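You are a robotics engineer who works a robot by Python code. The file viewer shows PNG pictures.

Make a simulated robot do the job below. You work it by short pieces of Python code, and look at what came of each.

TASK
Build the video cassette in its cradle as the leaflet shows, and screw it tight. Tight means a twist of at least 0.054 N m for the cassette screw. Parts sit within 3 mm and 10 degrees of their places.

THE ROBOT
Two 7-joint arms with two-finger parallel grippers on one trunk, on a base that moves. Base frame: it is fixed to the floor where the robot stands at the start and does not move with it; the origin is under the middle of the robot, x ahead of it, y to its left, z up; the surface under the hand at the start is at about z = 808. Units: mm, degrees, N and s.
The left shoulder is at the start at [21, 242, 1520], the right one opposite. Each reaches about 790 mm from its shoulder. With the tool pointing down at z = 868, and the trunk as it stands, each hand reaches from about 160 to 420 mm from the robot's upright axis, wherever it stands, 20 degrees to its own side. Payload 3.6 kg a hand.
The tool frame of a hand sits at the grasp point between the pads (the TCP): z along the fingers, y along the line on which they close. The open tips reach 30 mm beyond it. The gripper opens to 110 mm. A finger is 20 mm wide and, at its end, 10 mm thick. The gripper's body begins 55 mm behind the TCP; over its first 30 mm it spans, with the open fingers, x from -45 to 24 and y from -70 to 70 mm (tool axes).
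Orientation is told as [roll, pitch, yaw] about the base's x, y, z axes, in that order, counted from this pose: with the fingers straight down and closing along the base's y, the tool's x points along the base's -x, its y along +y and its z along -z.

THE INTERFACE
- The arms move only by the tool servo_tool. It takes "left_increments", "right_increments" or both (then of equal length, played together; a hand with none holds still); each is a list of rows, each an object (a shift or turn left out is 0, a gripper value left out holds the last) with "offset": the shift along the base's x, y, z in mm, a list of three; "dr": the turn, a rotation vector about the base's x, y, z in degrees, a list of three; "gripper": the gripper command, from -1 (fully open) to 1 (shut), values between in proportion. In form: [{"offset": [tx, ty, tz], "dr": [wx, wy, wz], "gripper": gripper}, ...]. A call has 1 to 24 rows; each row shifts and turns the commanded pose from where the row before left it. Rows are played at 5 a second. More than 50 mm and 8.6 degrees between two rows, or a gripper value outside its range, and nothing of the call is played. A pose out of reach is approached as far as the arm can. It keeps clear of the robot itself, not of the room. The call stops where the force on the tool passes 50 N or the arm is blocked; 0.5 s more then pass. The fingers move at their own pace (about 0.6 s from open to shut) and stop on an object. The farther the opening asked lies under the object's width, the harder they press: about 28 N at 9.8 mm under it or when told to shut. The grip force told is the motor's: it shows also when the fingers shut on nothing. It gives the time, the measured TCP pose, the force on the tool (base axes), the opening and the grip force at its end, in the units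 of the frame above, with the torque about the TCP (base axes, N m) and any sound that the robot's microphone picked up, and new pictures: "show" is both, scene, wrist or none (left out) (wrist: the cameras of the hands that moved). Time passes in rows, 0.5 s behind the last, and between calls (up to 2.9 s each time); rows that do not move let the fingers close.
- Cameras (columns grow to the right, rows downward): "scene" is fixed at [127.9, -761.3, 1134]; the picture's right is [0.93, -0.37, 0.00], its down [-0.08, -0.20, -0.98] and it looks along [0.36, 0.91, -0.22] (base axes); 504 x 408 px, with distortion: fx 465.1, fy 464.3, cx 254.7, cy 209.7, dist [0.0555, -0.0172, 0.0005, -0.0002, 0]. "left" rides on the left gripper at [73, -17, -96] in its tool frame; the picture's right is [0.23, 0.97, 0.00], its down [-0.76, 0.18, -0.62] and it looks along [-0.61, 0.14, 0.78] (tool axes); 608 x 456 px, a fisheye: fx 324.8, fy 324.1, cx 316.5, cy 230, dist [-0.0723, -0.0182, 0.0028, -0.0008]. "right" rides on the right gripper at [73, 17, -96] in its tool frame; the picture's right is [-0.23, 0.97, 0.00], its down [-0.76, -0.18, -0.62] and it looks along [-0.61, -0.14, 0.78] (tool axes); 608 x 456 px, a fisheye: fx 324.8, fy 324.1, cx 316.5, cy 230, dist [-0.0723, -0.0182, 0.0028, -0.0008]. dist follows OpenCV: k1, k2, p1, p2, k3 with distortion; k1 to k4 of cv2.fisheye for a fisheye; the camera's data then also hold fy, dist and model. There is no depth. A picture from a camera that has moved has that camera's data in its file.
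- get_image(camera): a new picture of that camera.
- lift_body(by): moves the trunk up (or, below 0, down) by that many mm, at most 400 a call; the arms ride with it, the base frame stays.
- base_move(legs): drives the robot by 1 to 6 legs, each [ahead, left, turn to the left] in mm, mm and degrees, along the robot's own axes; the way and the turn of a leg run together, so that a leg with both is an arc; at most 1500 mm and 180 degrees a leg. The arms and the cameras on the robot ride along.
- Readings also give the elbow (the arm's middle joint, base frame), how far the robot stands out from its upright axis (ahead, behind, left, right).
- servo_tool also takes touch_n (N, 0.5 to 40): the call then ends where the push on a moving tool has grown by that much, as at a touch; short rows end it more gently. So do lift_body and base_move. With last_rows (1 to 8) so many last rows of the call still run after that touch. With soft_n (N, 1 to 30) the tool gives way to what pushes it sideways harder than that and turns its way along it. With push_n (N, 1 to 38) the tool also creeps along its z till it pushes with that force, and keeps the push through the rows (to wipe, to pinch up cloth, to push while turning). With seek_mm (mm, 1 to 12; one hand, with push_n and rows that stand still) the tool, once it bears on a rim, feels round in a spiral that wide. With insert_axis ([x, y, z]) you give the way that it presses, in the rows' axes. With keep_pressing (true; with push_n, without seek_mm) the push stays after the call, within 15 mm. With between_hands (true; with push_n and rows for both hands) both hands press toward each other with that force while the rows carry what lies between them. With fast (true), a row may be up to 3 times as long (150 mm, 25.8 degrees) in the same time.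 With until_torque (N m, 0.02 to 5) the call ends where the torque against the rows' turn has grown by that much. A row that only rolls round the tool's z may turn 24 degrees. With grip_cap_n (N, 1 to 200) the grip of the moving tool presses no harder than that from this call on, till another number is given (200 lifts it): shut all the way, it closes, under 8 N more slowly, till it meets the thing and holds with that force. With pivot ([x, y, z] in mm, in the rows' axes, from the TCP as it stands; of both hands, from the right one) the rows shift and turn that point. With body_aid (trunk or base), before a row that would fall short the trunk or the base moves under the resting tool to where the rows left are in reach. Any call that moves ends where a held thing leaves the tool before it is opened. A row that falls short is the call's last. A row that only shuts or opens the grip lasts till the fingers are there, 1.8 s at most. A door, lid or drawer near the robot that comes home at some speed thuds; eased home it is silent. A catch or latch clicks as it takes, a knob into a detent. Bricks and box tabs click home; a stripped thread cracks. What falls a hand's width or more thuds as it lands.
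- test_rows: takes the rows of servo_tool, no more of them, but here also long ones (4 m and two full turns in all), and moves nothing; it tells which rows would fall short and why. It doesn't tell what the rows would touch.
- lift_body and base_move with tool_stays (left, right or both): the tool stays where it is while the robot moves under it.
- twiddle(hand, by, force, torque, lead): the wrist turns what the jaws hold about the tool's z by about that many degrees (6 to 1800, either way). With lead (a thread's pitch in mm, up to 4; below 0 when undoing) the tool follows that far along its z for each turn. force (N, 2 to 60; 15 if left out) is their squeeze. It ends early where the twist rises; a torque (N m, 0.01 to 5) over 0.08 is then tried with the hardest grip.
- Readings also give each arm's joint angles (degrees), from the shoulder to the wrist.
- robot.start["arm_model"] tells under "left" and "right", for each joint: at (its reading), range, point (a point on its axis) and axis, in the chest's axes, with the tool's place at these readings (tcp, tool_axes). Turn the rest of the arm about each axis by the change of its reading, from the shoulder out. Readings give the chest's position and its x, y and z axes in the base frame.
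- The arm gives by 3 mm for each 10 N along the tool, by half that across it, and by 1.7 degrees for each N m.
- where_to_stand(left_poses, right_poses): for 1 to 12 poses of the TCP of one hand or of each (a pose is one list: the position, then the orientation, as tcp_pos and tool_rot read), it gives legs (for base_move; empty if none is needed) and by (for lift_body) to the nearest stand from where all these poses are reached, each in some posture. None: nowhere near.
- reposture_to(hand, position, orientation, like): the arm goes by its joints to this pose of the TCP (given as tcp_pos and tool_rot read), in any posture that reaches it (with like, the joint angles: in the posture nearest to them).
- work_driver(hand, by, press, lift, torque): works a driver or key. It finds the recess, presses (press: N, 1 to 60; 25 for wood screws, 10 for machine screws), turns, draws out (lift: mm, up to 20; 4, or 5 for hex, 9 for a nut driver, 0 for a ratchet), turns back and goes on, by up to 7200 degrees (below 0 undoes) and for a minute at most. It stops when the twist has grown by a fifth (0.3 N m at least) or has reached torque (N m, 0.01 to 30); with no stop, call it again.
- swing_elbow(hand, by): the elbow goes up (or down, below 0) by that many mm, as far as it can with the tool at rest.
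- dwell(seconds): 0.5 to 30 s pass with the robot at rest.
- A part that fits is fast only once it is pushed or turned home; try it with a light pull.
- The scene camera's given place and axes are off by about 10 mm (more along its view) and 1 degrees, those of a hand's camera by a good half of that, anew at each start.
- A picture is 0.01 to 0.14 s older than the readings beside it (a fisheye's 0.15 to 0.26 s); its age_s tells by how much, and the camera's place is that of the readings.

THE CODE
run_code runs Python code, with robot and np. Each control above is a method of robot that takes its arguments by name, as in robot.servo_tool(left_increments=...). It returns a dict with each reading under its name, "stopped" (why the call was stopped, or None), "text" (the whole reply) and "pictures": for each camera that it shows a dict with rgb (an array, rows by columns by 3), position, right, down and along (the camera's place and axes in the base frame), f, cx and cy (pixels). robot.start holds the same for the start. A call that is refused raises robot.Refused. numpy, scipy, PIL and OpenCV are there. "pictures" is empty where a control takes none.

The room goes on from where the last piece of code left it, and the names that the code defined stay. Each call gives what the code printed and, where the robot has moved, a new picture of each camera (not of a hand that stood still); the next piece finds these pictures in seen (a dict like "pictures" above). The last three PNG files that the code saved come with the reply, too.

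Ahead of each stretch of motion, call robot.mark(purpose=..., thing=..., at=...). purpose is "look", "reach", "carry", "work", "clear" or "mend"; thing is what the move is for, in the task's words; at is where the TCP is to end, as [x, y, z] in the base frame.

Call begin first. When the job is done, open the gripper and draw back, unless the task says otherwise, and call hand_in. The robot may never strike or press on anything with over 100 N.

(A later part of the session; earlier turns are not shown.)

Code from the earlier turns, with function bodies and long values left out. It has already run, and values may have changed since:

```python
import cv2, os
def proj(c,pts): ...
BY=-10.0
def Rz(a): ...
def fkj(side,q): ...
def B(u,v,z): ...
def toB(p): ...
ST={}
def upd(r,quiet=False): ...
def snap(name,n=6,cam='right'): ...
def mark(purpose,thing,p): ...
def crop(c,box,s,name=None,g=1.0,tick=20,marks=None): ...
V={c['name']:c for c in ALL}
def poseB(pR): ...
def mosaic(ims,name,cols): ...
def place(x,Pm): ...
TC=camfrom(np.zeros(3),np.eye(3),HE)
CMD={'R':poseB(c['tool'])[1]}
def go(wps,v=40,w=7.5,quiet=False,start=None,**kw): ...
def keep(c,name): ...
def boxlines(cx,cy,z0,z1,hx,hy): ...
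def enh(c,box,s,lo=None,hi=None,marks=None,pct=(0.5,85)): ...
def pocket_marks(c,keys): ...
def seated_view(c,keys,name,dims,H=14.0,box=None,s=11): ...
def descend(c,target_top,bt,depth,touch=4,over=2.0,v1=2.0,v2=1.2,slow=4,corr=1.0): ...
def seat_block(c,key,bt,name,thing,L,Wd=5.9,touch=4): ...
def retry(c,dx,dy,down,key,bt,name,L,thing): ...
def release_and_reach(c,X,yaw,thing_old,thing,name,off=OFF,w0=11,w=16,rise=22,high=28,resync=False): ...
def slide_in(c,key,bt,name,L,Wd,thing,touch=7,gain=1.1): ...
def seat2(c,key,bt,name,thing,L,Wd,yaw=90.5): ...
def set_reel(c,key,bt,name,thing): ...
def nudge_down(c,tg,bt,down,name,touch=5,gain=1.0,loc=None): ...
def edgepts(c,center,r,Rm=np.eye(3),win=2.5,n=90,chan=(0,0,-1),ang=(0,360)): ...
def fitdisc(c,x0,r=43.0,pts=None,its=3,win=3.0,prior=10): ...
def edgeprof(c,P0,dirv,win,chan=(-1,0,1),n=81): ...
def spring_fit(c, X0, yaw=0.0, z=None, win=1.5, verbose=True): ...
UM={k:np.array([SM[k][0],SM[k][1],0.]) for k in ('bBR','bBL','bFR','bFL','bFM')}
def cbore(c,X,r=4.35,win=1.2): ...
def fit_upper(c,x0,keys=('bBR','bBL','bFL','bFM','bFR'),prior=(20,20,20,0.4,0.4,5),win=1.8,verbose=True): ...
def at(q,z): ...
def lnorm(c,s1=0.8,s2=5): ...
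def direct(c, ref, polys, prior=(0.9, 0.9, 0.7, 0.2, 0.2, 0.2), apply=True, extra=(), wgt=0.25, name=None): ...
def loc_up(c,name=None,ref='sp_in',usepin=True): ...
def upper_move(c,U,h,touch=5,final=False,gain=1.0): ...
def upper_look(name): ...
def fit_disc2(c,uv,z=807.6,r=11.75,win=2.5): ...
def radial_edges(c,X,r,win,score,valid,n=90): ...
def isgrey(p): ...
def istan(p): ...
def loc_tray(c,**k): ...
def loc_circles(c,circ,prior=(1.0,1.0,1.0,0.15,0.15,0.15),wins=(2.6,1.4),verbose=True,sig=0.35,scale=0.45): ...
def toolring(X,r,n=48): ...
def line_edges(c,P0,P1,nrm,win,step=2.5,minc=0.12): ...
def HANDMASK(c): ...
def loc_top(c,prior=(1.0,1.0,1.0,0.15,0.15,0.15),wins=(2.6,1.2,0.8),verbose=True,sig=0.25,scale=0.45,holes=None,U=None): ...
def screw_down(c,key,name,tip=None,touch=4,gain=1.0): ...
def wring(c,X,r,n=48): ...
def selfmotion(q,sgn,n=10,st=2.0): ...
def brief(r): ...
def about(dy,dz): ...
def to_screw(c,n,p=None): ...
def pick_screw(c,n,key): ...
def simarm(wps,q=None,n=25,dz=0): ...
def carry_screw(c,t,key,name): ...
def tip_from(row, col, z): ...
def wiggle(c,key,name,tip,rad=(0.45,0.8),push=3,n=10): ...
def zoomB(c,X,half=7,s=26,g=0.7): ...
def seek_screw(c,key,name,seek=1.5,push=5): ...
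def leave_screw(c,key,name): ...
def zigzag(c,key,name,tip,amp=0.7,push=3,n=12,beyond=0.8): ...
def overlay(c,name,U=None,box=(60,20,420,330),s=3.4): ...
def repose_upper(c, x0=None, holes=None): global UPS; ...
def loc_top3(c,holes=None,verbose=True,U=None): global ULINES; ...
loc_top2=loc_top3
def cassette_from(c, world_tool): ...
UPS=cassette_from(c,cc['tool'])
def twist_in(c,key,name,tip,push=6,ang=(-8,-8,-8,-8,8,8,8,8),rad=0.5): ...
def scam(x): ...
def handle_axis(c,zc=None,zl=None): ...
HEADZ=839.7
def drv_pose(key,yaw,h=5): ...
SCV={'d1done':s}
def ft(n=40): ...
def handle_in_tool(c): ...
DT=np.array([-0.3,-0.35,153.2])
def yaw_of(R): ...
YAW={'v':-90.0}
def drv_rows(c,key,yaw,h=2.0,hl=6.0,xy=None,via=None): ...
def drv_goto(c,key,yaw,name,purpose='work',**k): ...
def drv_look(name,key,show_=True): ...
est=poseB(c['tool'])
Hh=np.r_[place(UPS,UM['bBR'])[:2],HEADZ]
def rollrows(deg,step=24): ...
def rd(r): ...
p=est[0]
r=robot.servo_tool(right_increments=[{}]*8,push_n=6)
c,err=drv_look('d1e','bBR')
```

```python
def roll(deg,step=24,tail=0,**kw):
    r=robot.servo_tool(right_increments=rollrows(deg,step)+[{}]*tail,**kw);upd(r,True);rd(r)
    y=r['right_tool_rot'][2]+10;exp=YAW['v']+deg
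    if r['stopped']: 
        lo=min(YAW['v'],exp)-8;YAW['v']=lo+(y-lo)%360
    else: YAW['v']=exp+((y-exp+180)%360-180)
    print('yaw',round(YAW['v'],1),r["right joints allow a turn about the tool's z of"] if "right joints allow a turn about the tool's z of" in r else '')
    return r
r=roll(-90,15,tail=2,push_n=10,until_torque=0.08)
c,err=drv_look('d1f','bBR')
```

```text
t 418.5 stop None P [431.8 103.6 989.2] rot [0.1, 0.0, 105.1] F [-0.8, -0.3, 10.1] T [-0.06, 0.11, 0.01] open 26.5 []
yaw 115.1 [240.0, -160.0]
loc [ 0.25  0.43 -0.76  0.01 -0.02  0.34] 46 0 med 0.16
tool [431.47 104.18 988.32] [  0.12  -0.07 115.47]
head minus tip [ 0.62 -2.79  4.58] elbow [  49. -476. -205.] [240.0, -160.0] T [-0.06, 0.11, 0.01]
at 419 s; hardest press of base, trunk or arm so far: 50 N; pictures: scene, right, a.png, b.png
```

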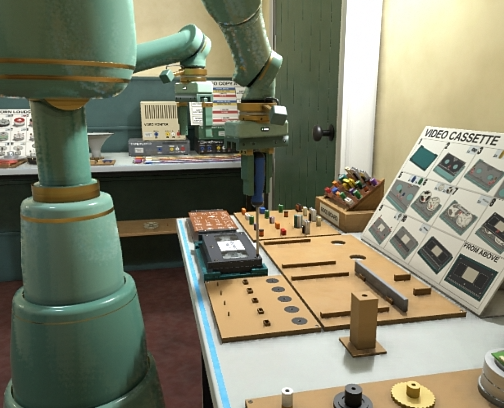

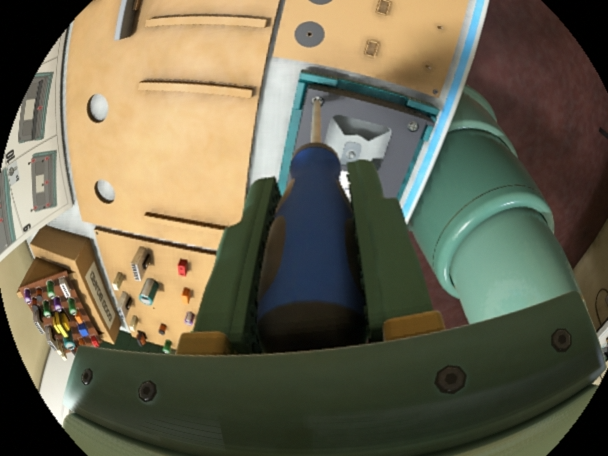

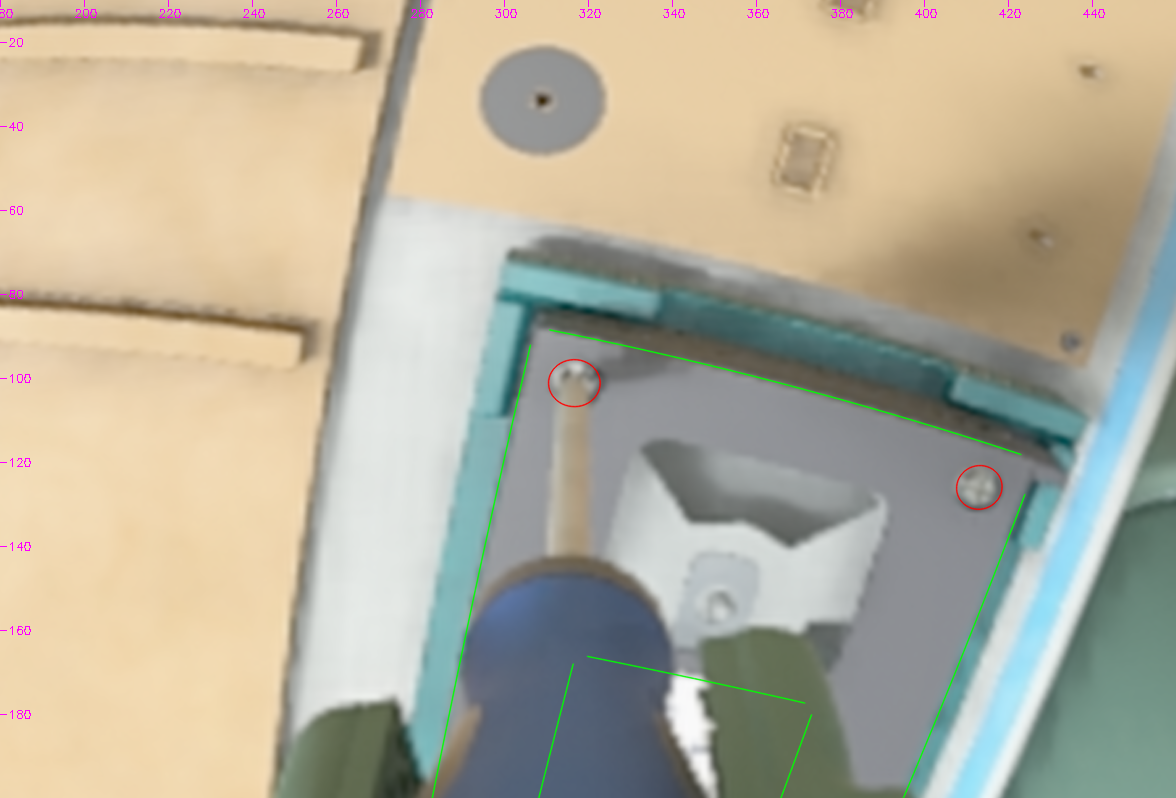

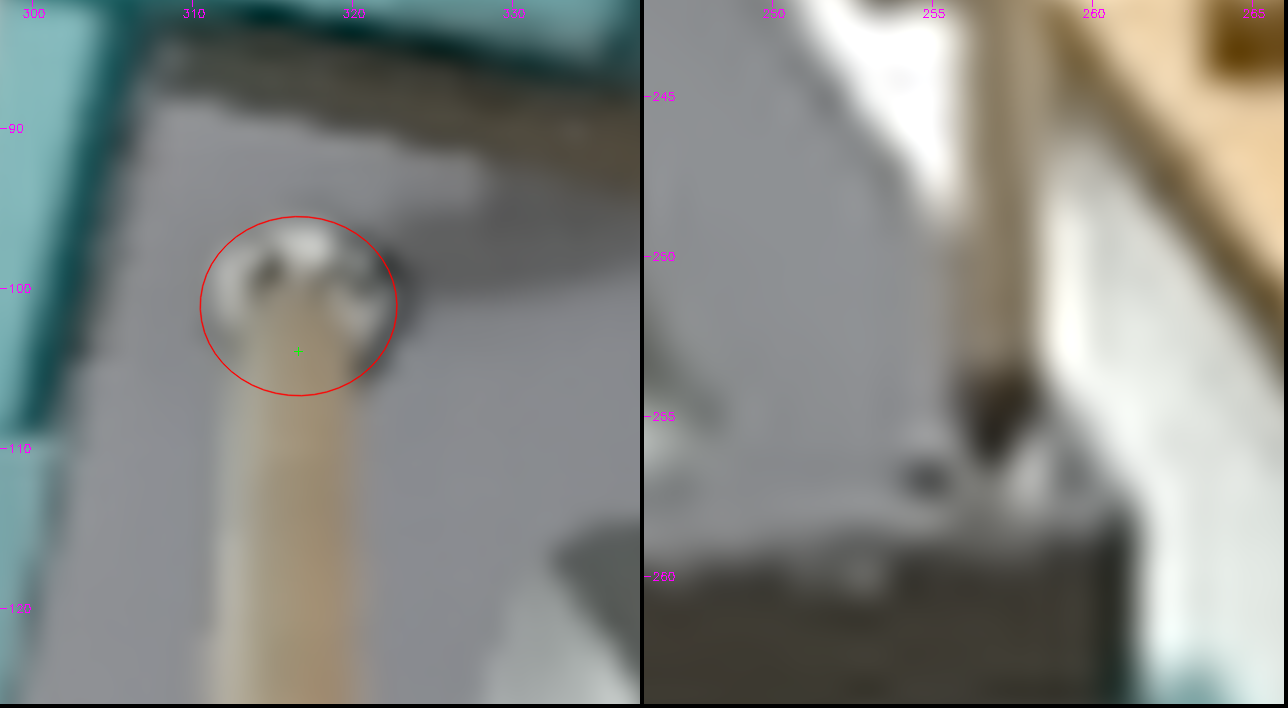

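```python
def roll(deg,step=24,tail=0,shift=None,**kw):
    rows=rollrows(deg,step)
    if shift is not None:
        k=min(3,len(rows))
        for i in range(k): rows[i]['offset']=[float(x) for x in Rz(BY)@np.array(shift,float)/k]
    r=robot.servo_tool(right_increments=rows+[{}]*tail,**kw);upd(r,True);rd(r)
    y=r['right_tool_rot'][2]+10;exp=YAW['v']+deg
    if r['stopped']: 
        lo=min(YAW['v'],exp)-8;YAW['v']=lo+(y-lo)%360
    else: YAW['v']=exp+((y-exp+180)%360-180)
    print('yaw',round(YAW['v'],1),r.get("right joints allow a turn about the tool's z of"))
    return r
r=roll(-135,20,tail=2,shift=[0.5,-2.5,0],push_n=10,until_torque=0.08)
c,err=drv_look('d1g','bBR')
```

```text
t 420.5 stop None P [431.5 101.3 989.5] rot [0.3, -0.5, -29.9] F [-0.6, -0.6, 9.6] T [-0.1, 0.11, -0.02] open 25.2 []
yaw -19.9 [110.0, -290.0]
loc [ 0.8   0.37 -0.18  0.02 -0.02  0.04] 47 0 med 0.13
tool [432.51 100.8  989.12] [  0.3   -0.53 -19.84]
head minus tip [-2.38  1.18  3.77] elbow [  -9. -425. -253.] [110.0, -290.0] T [-0.1, 0.11, -0.02]
at 421 s; hardest press of base, trunk or arm so far: 50 N; pictures: scene, right, a.png, b.png
```

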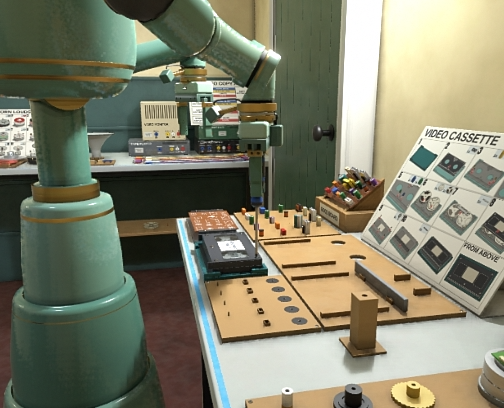

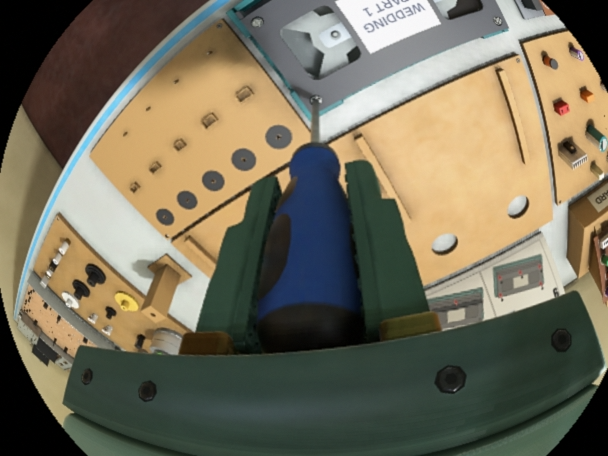

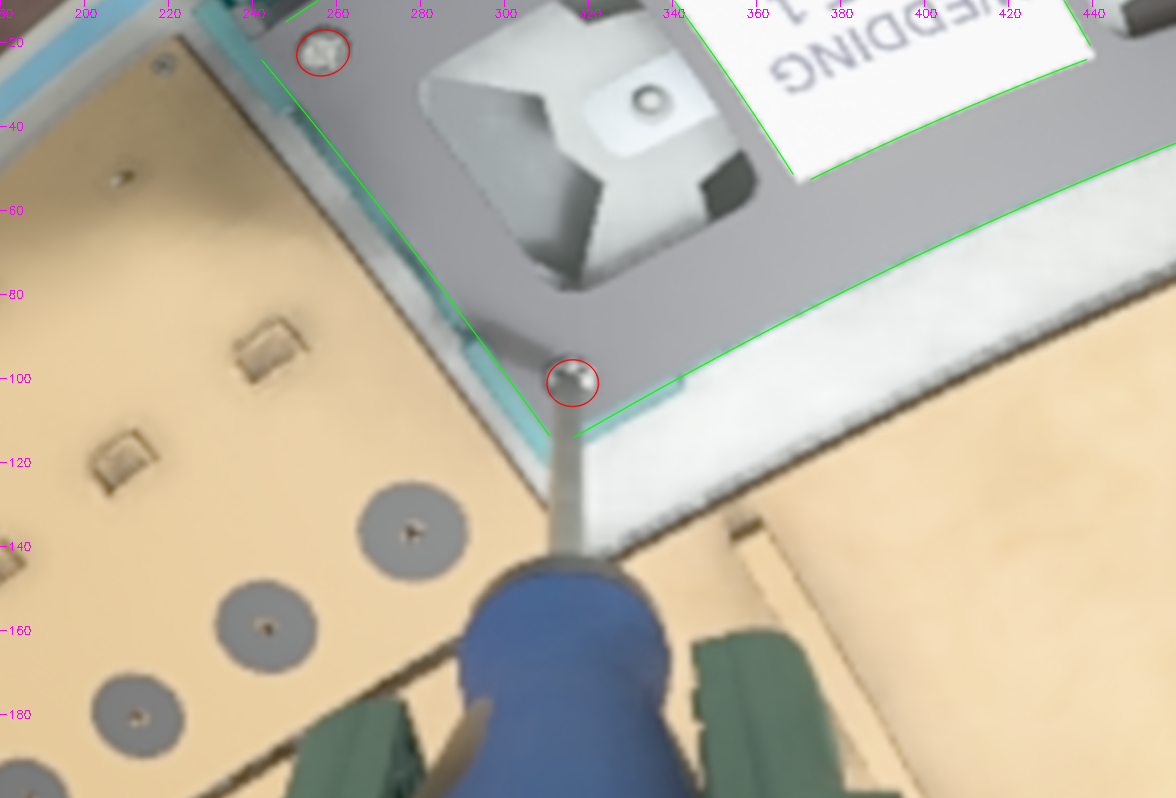

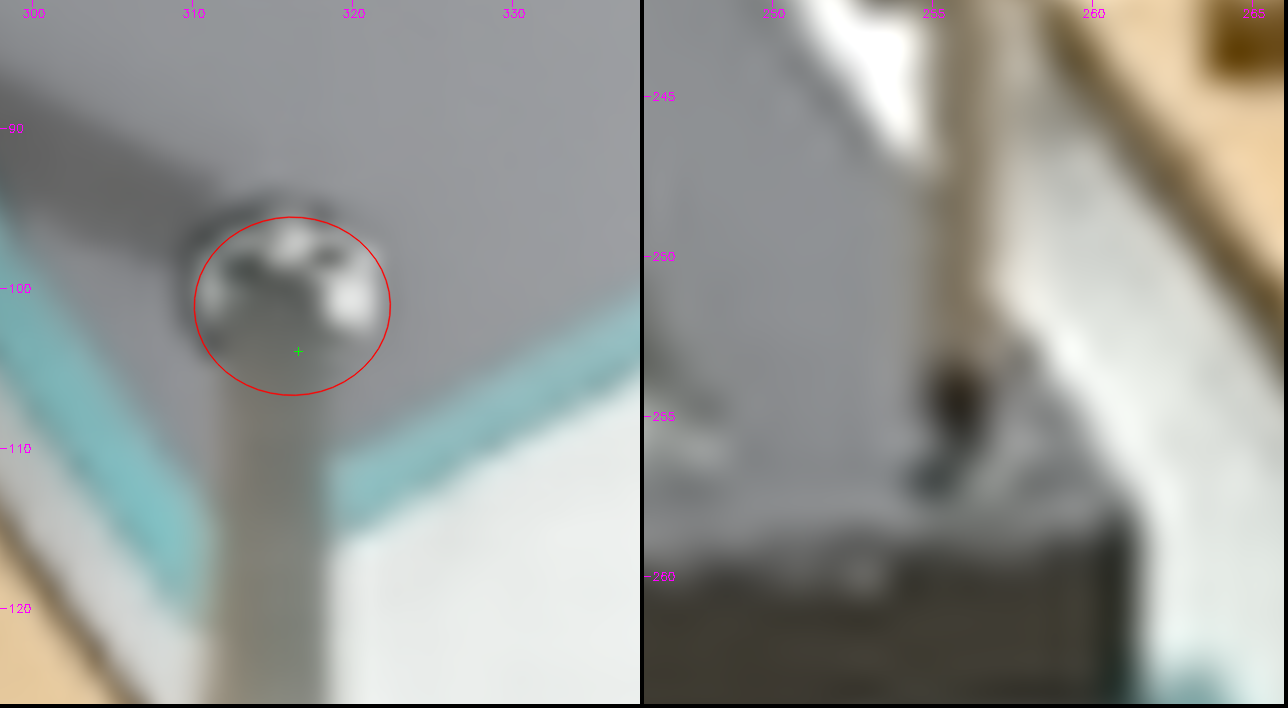

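```python
for n in ['d1c','d1d','d1e','d1f','d1g']:
    a,b=handle_in_tool(V[n]);tip=a+(a-b)/(a[2]-b[2])*(153.2-a[2]);est=poseB(V[n]['tool'])
    Hh=np.r_[place(UPS,UM['bBR'])[:2],837]
    print(n,np.round(a,2),np.round(b,2),'tip',np.round(tip,2),'head in tool',np.round(est[1].T@(Hh-est[0]),2))
def shaft_scene(s,q0,dys=(-30,-25,-20,-15,-10)):
    f=np.asarray(s['f32']);out=[]
    for dy in dys:
        y=int(q0[1]+dy);x=int(q0[0]);out.append(np.round(f[y,x-4:x+5].mean(1)))
    return np.array(out)
q0=proj(V['scn'],B(*place(UPS,UM['bBR'])));print(q0)
ims=[crop(SCV[n],(q0[0]-12,q0[1]-60,q0[0]+12,q0[1]+8),12,None,g=0.7,tick=5) for n in ['d1d','d1e','d1f','d1g']]
mosaic(ims,'a.png',4)
ims=[crop(V[n],(304,90,330,116),18,None,g=0.8,tick=5) for n in ['d1c','d1d','d1e','d1f','d1g']]
mosaic(ims,'b.png',3)
```

```text
d1c [ 0.14 -0.23 46.5 ] [ -2.18  -0.63 -35.3 ] tip [  3.15   0.3  153.2 ] head in tool [  1.12  -2.15 159.54]
d1d [ 0.09 -0.28 46.5 ] [ -2.27  -0.73 -35.3 ] tip [  3.17   0.3  153.2 ] head in tool [ -0.57  -0.07 156.46]
d1e [ 0.08 -0.33 46.5 ] [ -2.2   -0.64 -35.3 ] tip [  3.06   0.07 153.2 ] head in tool [ -0.71  -0.4  153.34]
d1f [ 0.55 -0.25 46.5 ] [ -2.74  -1.06 -35.3 ] tip [  4.84   0.81 153.2 ] head in tool [  2.49   0.29 151.32]
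d1g [ 0.89 -0.52 46.5 ] [ -3.36  -0.79 -35.3 ] tip [  6.43  -0.16 153.2 ] head in tool [  2.33  -0.04 152.1 ]
[256.297 257.117]
at 421 s; hardest press of base, trunk or arm so far: 50 N; pictures: a.png, b.png
```

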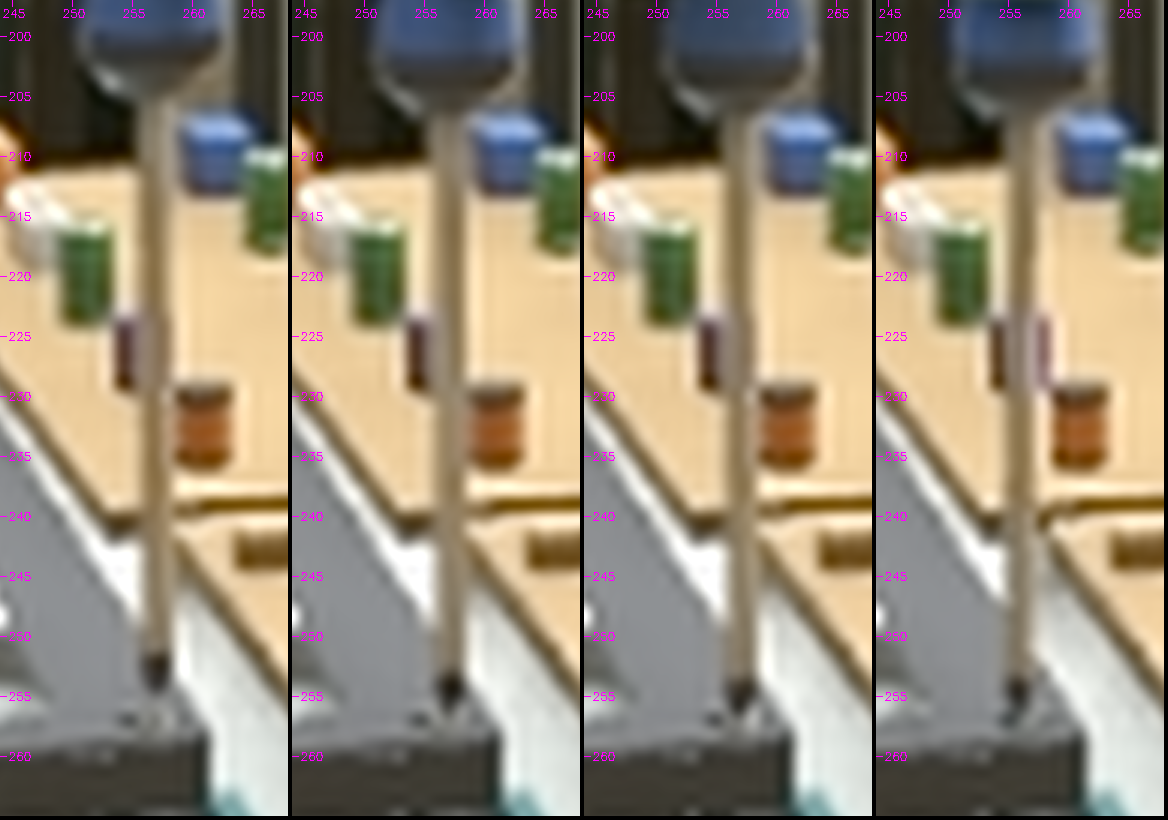

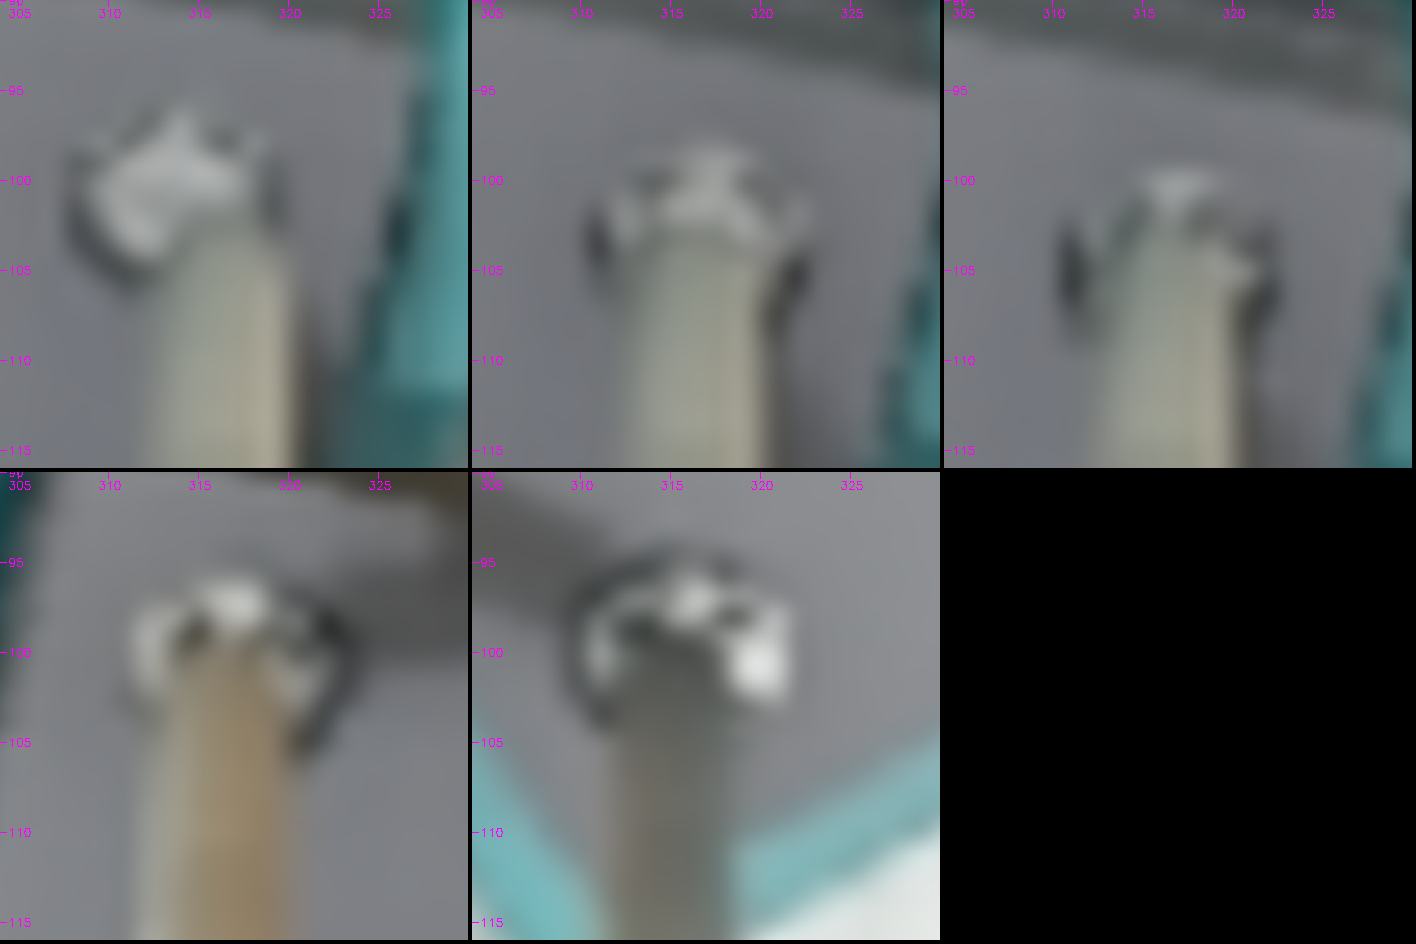

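```python
def tip_in_tool(c):
    a,b=handle_in_tool(c);t=a+(a-b)/(a[2]-b[2])*(153.2-a[2]);return t-[3.45,0.65,0]
def dlook(name,key,show_=True):
    global DT
    c=snap(name,8);q=loc_top2(c,holes=[],verbose=False);DT=tip_in_tool(c);Hh=np.r_[place(UPS,UM[key])[:2],HEADZ];est=poseB(c['tool']);err=Hh-(est[0]+est[1]@DT)
    print(name,'n',len(q),'TCP',np.round(est[0],1),'DT',np.round(DT[:2],1),'head-tip',np.round(err,2),'elbow',np.round(fkj('right',ST['right_joint angles'])[2][3]))
    if show_:
        s=snap('x',12,'scene');SCV[name]=s;q0=proj(V['scn'],B(*place(UPS,UM[key])))
        a=crop(c,(298,82,338,126),12,None,g=0.7,tick=10,marks=[(wring(c,place(UPS,UM[key]),4.5),(255,0,0)),([proj(TC,DT)],(0,255,0))]);b=crop(s,(q0[0]-10,q0[1]-15,q0[0]+10,q0[1]+7),24,None,g=0.7,tick=5);PICS.extend([a,b]);mosaic(PICS[-4:],'b.png',2)
    return c,err
PICS=[]
print(place(UPS,UM['bBR']))
r=roll(-70,15,tail=1,shift=[-0.8,0.4,0],push_n=10,until_torque=0.065)
c,err=dlook('d1h','bBR')
```

```text
[431.899 101.833 837.2  ]
t 422.1 stop None P [431.7 100.9 990.2] rot [0.1, -0.5, -100.1] F [-1.3, -0.5, 7.0] T [-0.12, 0.14, 0.02] open 25.2 []
yaw -90.1 [40.0, -360.0]
d1h n 69 TCP [432.4 100.8 989.7] DT [ 3.8 -0.5] head-tip [-0.21 -1.61  3.23] elbow [ -36. -347. -289.]
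at 422 s; hardest press of base, trunk or arm so far: 50 N; pictures: scene, right, b.png
```

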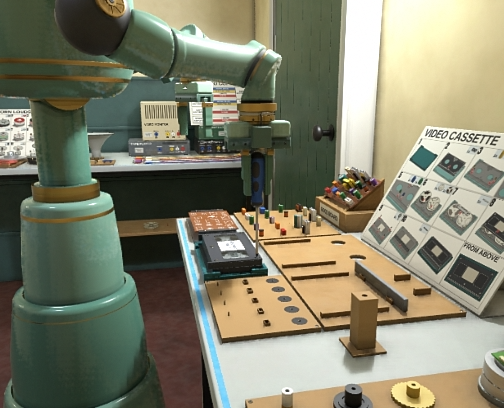

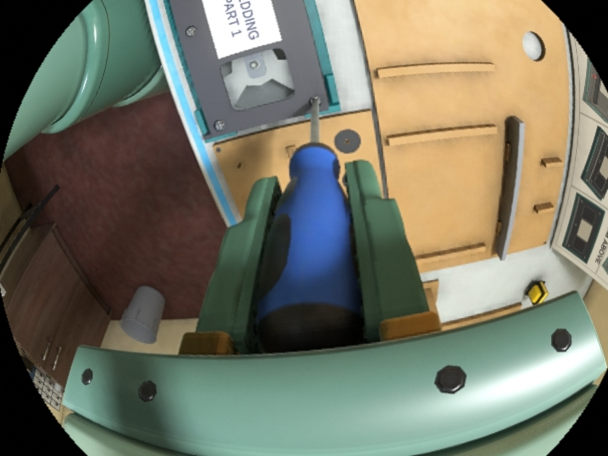

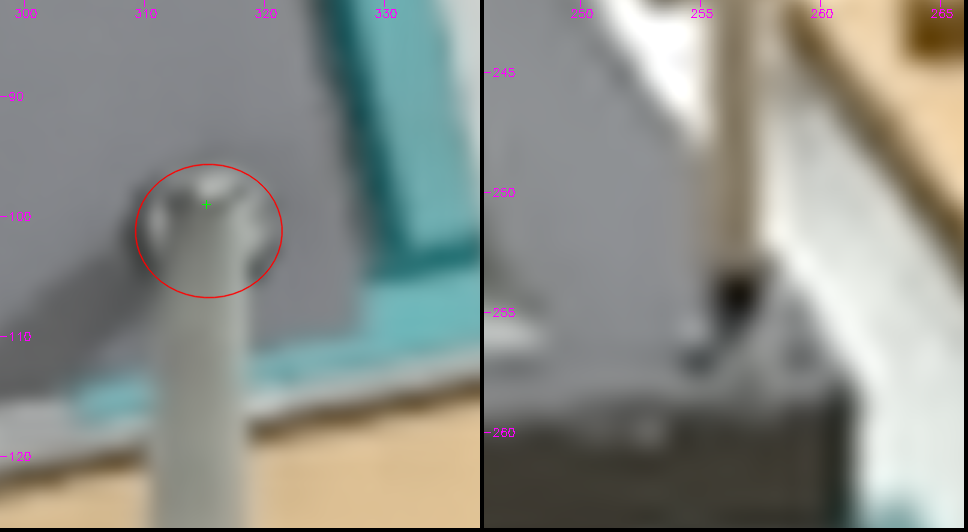

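```python
def back(deg,lift=7,shift=(0,0,0),tail=2):
    rows=[{'offset':[0,0,lift*0.7]},{'offset':[0,0,lift*0.3]}];rr=rollrows(deg,24)
    for x in rr: x['offset']=[float(t) for t in Rz(BY)@np.array(shift,float)/len(rr)]
    r=robot.servo_tool(right_increments=rows+rr+[{}]*tail);upd(r,True);rd(r)
    y=r['right_tool_rot'][2]+10;exp=YAW['v']+deg;YAW['v']=exp+((y-exp+180)%360-180);print('yaw',round(YAW['v'],1),r.get("right joints allow a turn about the tool's z of"))
    return r
mark('work','screw',[432,101,997])
r=back(360,lift=8)
c,err=dlook('d1i','bBR')
```

```text
t 426.0 stop None P [431.5  99.8 995.3] rot [0.4, 0.0, -100.3] F [0.8, 0.9, -1.3] T [-0.02, 0.02, -0.04] open 25.2 []
yaw 269.7 [360.0, 0.0]
d1i n 71 TCP [432.6 100.  993.9] DT [ 3.6 -0.4] head-tip [-1.31 -2.05 -1.  ] elbow [  91. -497. -167.]
at 426 s; hardest press of base, trunk or arm so far: 50 N; pictures: scene, right, b.png
```

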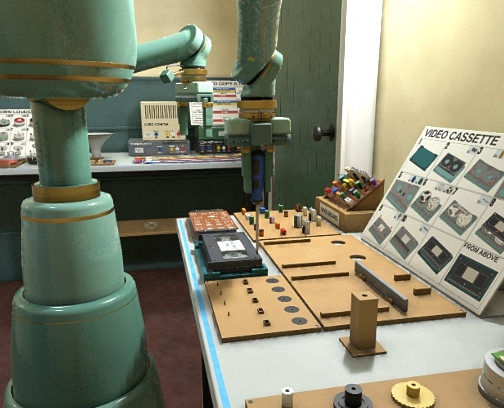

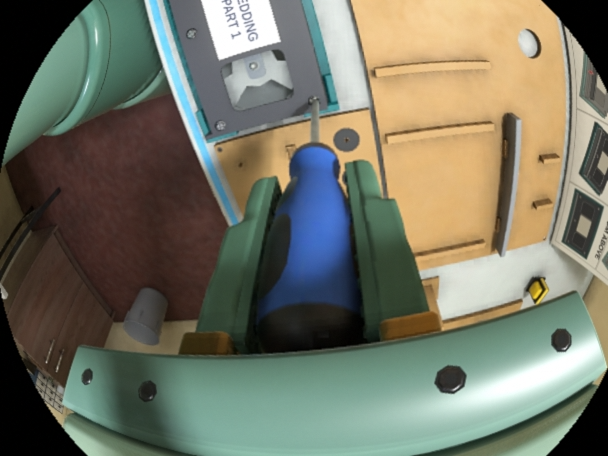

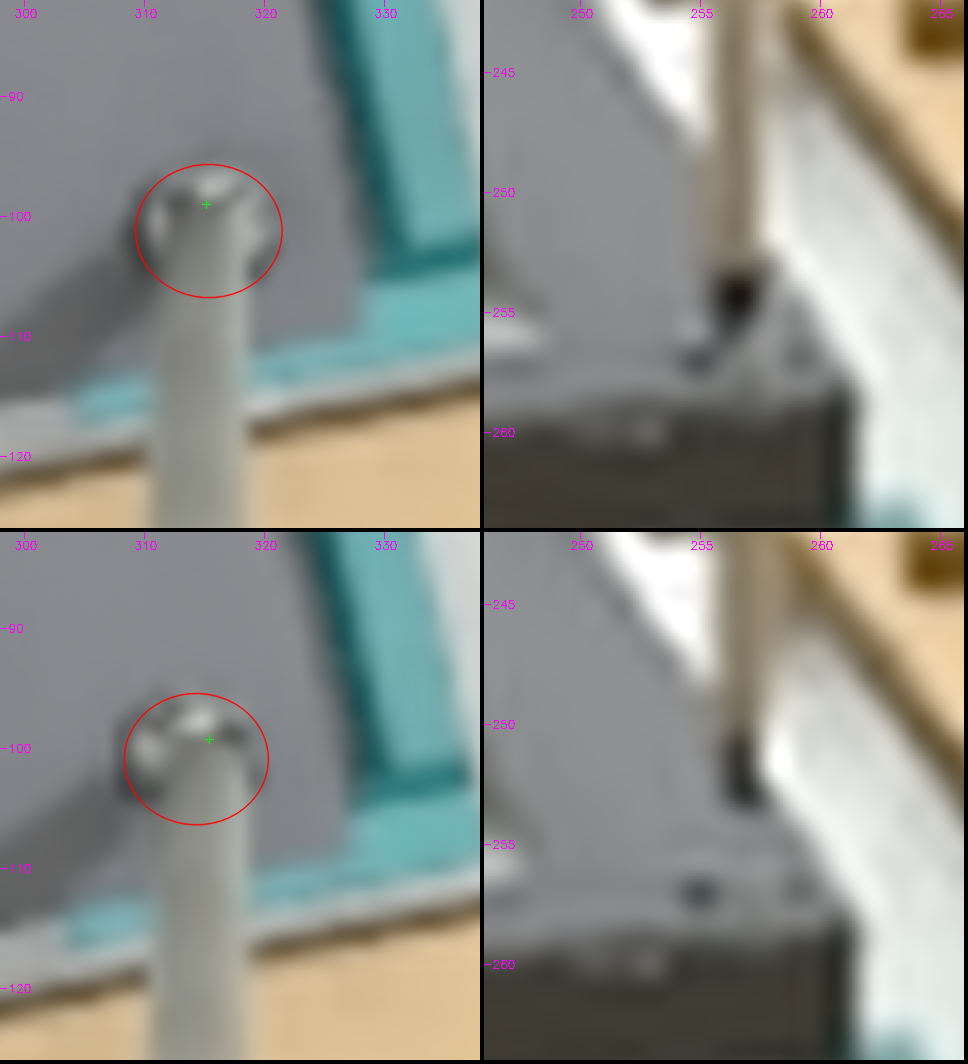

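```python
DTB=np.array([4.45,0.65,0])
def tip_in_tool(c):
    a,b=handle_in_tool(c);t=a+(a-b)/(a[2]-b[2])*(153.2-a[2]);return t-DTB
def scene_tipy(s,key):
    q0=proj(V['scn'],B(*place(UPS,UM[key])));f=np.asarray(s['f32'],np.float32).mean(2)
    xs=np.arange(q0[0]-2,q0[0]+2.01,0.1,dtype=np.float32);ys=np.arange(q0[1]-14,q0[1]+1,0.1,dtype=np.float32)
    g=cv2.remap(f,*np.meshgrid(xs,ys),cv2.INTER_CUBIC);iy,ix=np.unravel_index(g.argmin(),g.shape);col=g[:,max(ix-3,0):ix+4].mean(1)
    top=np.median(col[max(iy-60,0):iy-30]);h=(top+col[iy])/2;k=iy
    while k>0 and col[k]<h:k-=1
    return round(float(xs[ix]-q0[0]),2),round(float(ys[k]-q0[1]),2)
def dlook(name,key,show_=True):
    global DT
    c=snap(name,8);q=loc_top2(c,holes=[],verbose=False);DT=tip_in_tool(c);est=poseB(c['tool']);H0=place(UPS,UM[key])
    h=est[1].T@(H0-est[0]);cam=np.array([73,17,-96.]);zb=0.35*est[0][2]+0.65*ST['right_tcp_pos'][2]
    h=cam+(h-cam)*((h[2]+zb-est[0][2])-cam[2])/(h[2]-cam[2]);p=H0-est[1]@h;c['est']=(p,est[1])
    err=np.r_[H0[:2],HEADZ]-(p+est[1]@DT);c['err']=err
    s=snap('x',12,'scene');SCV[name]=s
    print(name,'n',len(q),'TCP',np.round(p,1),'DT',np.round(DT[:2],1),'head-tip',np.round(err,2),'elbow',np.round(fkj('right',ST['right_joint angles'])[2][3]),'scene',scene_tipy(s,key))
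    if show_:
        q0=proj(V['scn'],B(*H0))
        a=crop(c,(298,82,338,126),9,None,g=0.7,tick=10,marks=[(wring(c,H0,4.5),(255,0,0)),([proj(TC,DT)],(0,255,0))]);b=crop(s,(q0[0]-10,q0[1]-15,q0[0]+10,q0[1]+7),18,None,g=0.7,tick=5);PICS.extend([a,b]);mosaic(PICS[-8:],'b.png',4)
    return c,err
def stroke(c,deg,step=17.2,tq=0.065,push=10,still=2,corr=True):
    p,R=c['est'];err=c['err'];n=int(np.ceil(abs(deg)/step));rows=[]
    if corr: rows=[{'offset':[float(x) for x in Rz(BY)@np.r_[err[:2],0]]}]+[{}]*still
    d=R@DT;d[2]=0
    for i in range(n):
        d1=Rz(deg/n)@d;rows.append({'offset':[float(x) for x in Rz(BY)@(d-d1)],'dr':[0,0,float(deg/n)]});d=d1
    r=robot.servo_tool(right_increments=rows,push_n=push,until_torque=tq);upd(r,True);rd(r)
    y=r['right_tool_rot'][2]+10;y0=YAW['v'];exp=y0+deg
    if r['stopped']:
        print([l for l in r['text'].split('\n') if 'stopped' in l]);al=r.get("right joints allow a turn about the tool's z of");lo=exp-5;YAW['v']=lo+(y-lo)%360
    else: YAW['v']=exp+((y-exp+180)%360-180)
    TURN[KEY[0]]=TURN.get(KEY[0],0)+y0-YAW['v']
    print('yaw',round(YAW['v'],1),r.get("right joints allow a turn about the tool's z of"),'turned in all',TURN)
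    return r
TURN={'bBR':295};KEY=['bBR']
for n in ['d1c','d1d','d1e','d1f','d1g','d1h','d1i']: print(n,scene_tipy(SCV[n],'bBR'))
PICS=[]
c,err=dlook('d1i','bBR')
mark('work','screw',[432,99,989])
r=stroke(c,-360)
c,err=dlook('d1j','bBR')
```

```text
d1c (0.4, -6.5)
d1d (1.2, -5.8)
d1e (1.1, -4.2)
d1f (1.2, -3.7)
d1g (-0.5, -3.7)
d1h (0.3, -3.9)
d1i (0.5, -6.7)
d1i n 73 TCP [432.6 100.2 994.8] DT [ 2.6 -0.3] head-tip [-1.35 -1.3  -1.91] elbow [  91. -497. -167.] scene (0.5, -6.7)
t 431.3 stop None P [430.5  98.2 988.3] rot [0.3, -0.1, -100.1] F [-1.3, -0.8, 9.3] T [-0.04, 0.06, -0.01] open 25.2 []
yaw -90.1 [40.0, -360.0] turned in all {'bBR': 654.8000000000001}
d1j n 73 TCP [431.5  99.4 988.1] DT [ 2.3 -0.3] head-tip [-0.16  0.41  4.76] elbow [ -36. -363. -283.] scene (0.0, -3.3)
at 431 s; hardest press of base, trunk or arm so far: 50 N; pictures: scene, right, b.png
```

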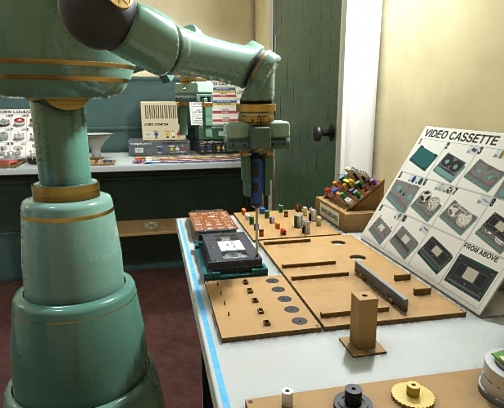

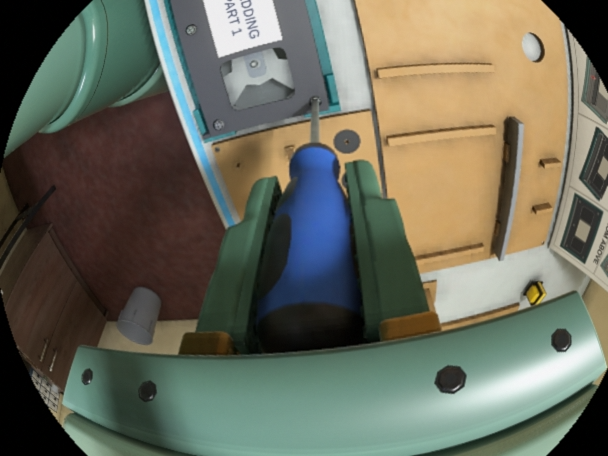

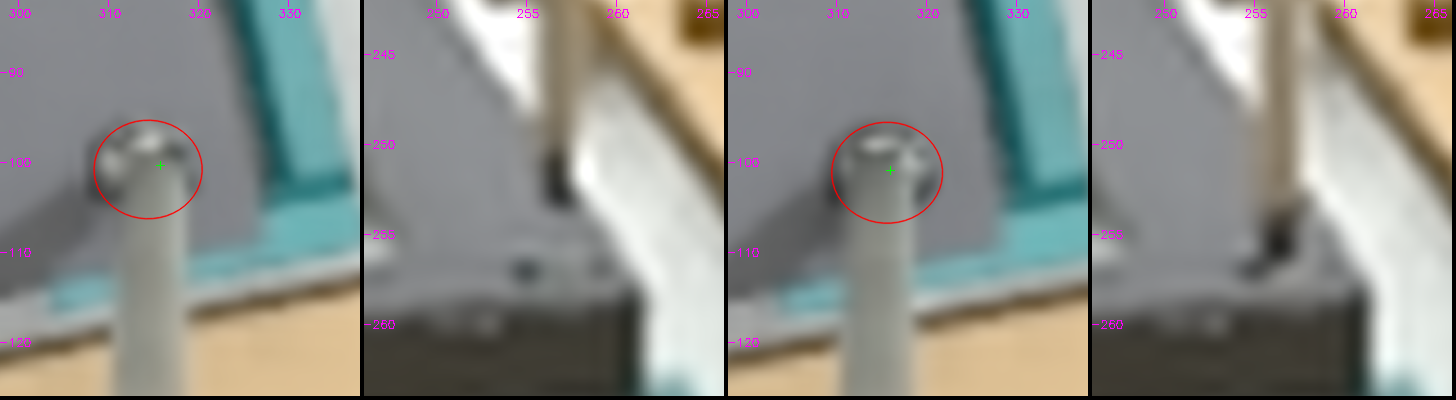

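```python
PICS=[]
r=back(360,lift=8)
c,err=dlook('d1k','bBR')
if np.hypot(*err[:2])<3:
    r=stroke(c,-360)
    c,err=dlook('d1l','bBR')
```

```text
t 435.4 stop None P [429.9  99.3 993.8] rot [0.3, 0.2, -100.2] F [0.0, -0.6, -0.6] T [-0.01, -0.01, 0.01] open 25.2 []
yaw 269.8 [360.0, 0.0]
d1k n 74 TCP [431.1  99.1 993.5] DT [ 2.2 -0.1] head-tip [ 0.04  0.35 -0.63] elbow [  95. -497. -165.] scene (0.0, -5.6)
t 440.7 stop None P [428.8  99.6 987.2] rot [0.7, -0.2, -100.1] F [0.2, 0.6, 9.0] T [-0.01, 0.08, 0.05] open 25.2 []
yaw -90.1 [40.0, -360.0] turned in all {'bBR': 1014.7000000000002}
d1l n 76 TCP [430.6 102.6 987.1] DT [ 2.2 -0.5] head-tip [ 0.11 -2.96  5.8 ] elbow [ -33. -377. -277.] scene (0.4, -2.8)
at 441 s; hardest press of base, trunk or arm so far: 50 N; pictures: scene, b.png
```

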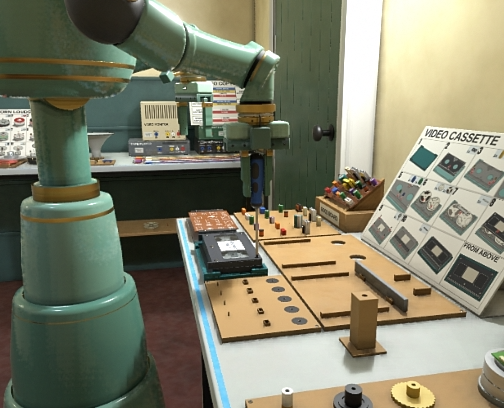

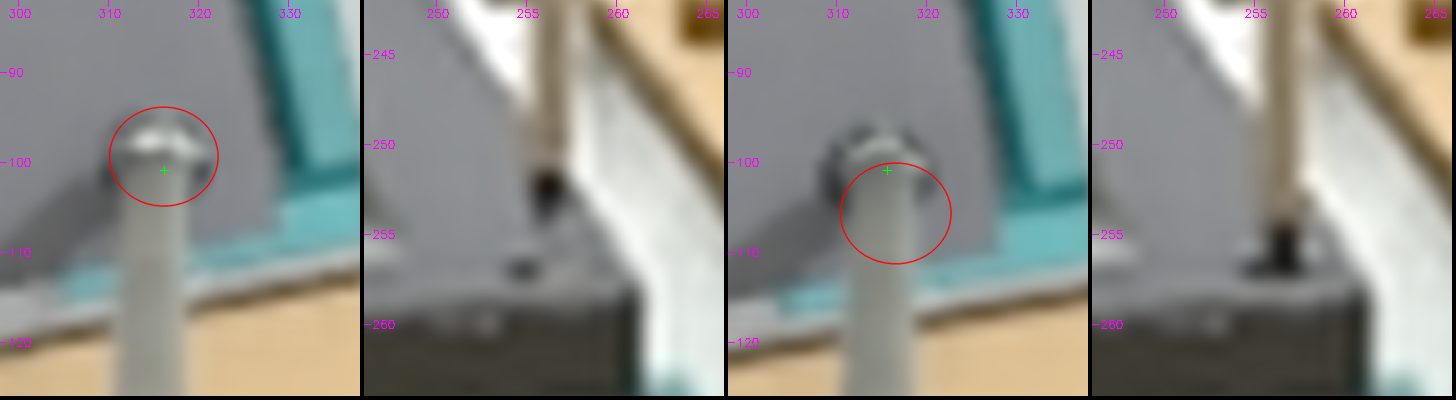

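```python
def torq(n=8):
    T=[];F=[]
    for i in range(n):
        r=robot.dwell(seconds=0.5);upd(r,True);T.append(r['right_torque']);F.append(r['right_ft_force'])
    T=np.array(T);print('Tz',T[:,2],'mean T',np.round(T.mean(0),3),'mean F',np.round(np.mean(F,0),2));return T[:,2].mean()
torq(6)
c,err=dlook('d1l','bBR')
overlay(c,'a.png',box=(150,0,400,160),s=4.5)
```

```text
Tz [-0.01  0.03 -0.01  0.01  0.04  0.02] mean T [-0.032  0.072  0.013] mean F [-0.3  -0.1   9.02]
d1l n 78 TCP [431.   99.6 986.9] DT [ 2.1 -0.4] head-tip [-0.63  0.28  5.96] elbow [ -33. -377. -277.] scene (0.4, -2.9)
at 444 s; hardest press of base, trunk or arm so far: 50 N; pictures: scene, b.png, a.png
```

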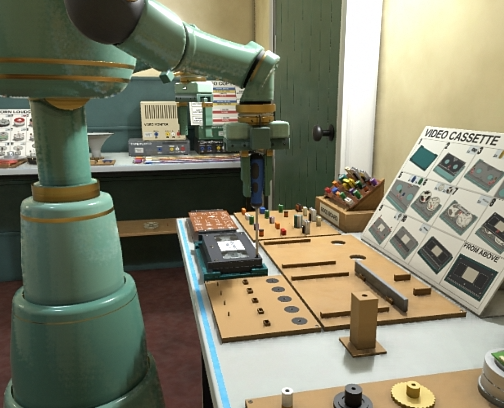

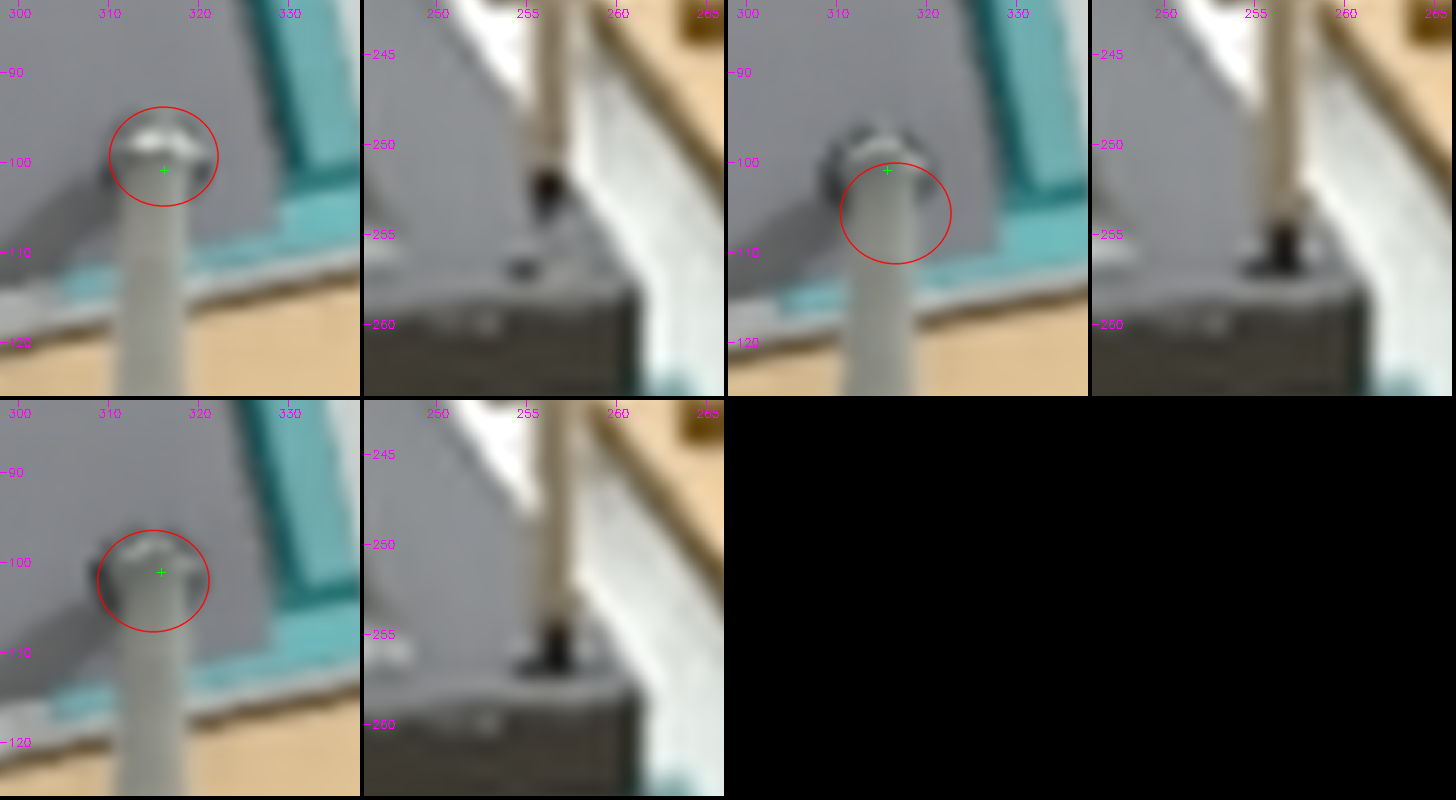

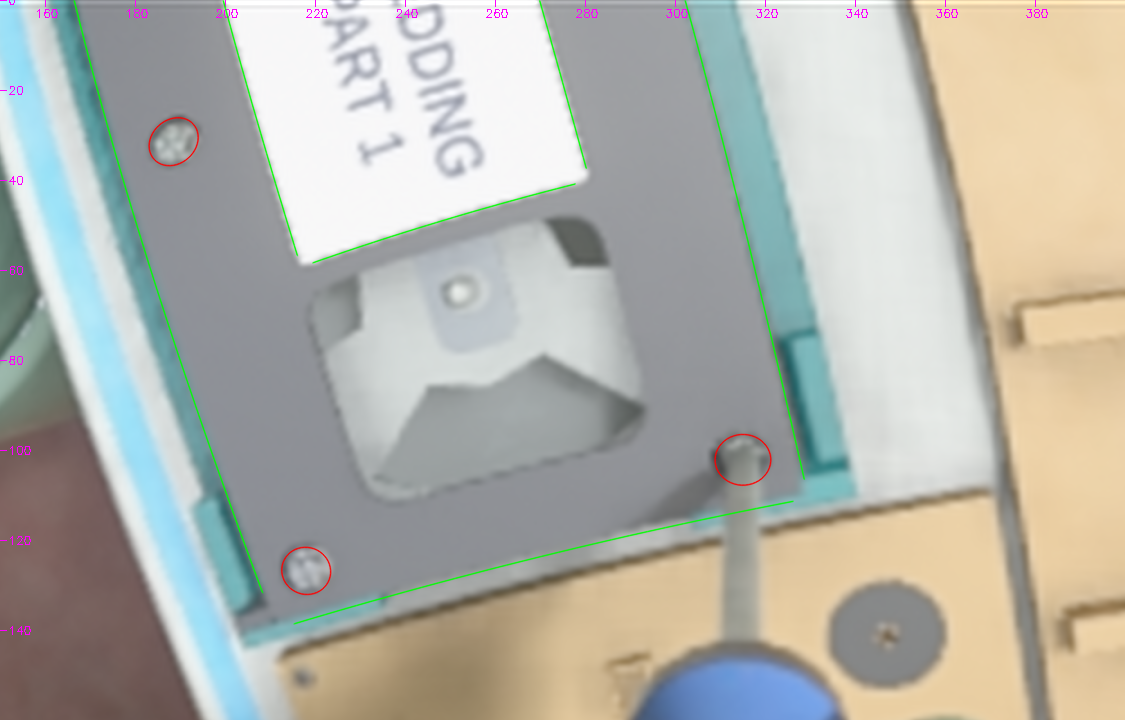

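```python
PICS=[]
r=back(360,lift=8)
c,err=dlook('d1m','bBR')
if np.hypot(*err[:2])<3:
    r=stroke(c,-360)
    torq(6 if r['stopped'] else 2)
    c,err=dlook('d1n','bBR')
```

```text
t 447.8 stop None P [430.1  98.8 992.1] rot [0.3, 0.0, -100.2] F [0.1, -1.1, -0.9] T [-0.02, -0.03, 0.06] open 25.2 []
yaw 269.8 [360.0, 0.0]
d1m n 82 TCP [431.9  99.1 991.8] DT [ 2.1 -0.5] head-tip [-0.49  0.51  1.11] elbow [  96. -497. -164.] scene (0.0, -5.7)
t 454.3 stop None P [429.8  99.4 986.5] rot [0.9, 0.1, -100.0] F [-1.5, -0.3, 8.8] T [0.08, 0.0, 0.02] open 25.2 []
yaw -90.0 [40.0, -360.0] turned in all {'bBR': 1374.5000000000002}
Tz [0.02 0.  ] mean T [0.095 0.    0.01 ] mean F [-0.65  1.15  8.55]
d1n n 78 TCP [431.   99.8 986.5] DT [ 1.9 -0.3] head-tip [-0.89 -0.46  6.41] elbow [ -33. -379. -276.] scene (0.4, -3.0)
at 455 s; hardest press of base, trunk or arm so far: 50 N; pictures: scene, b.png
```

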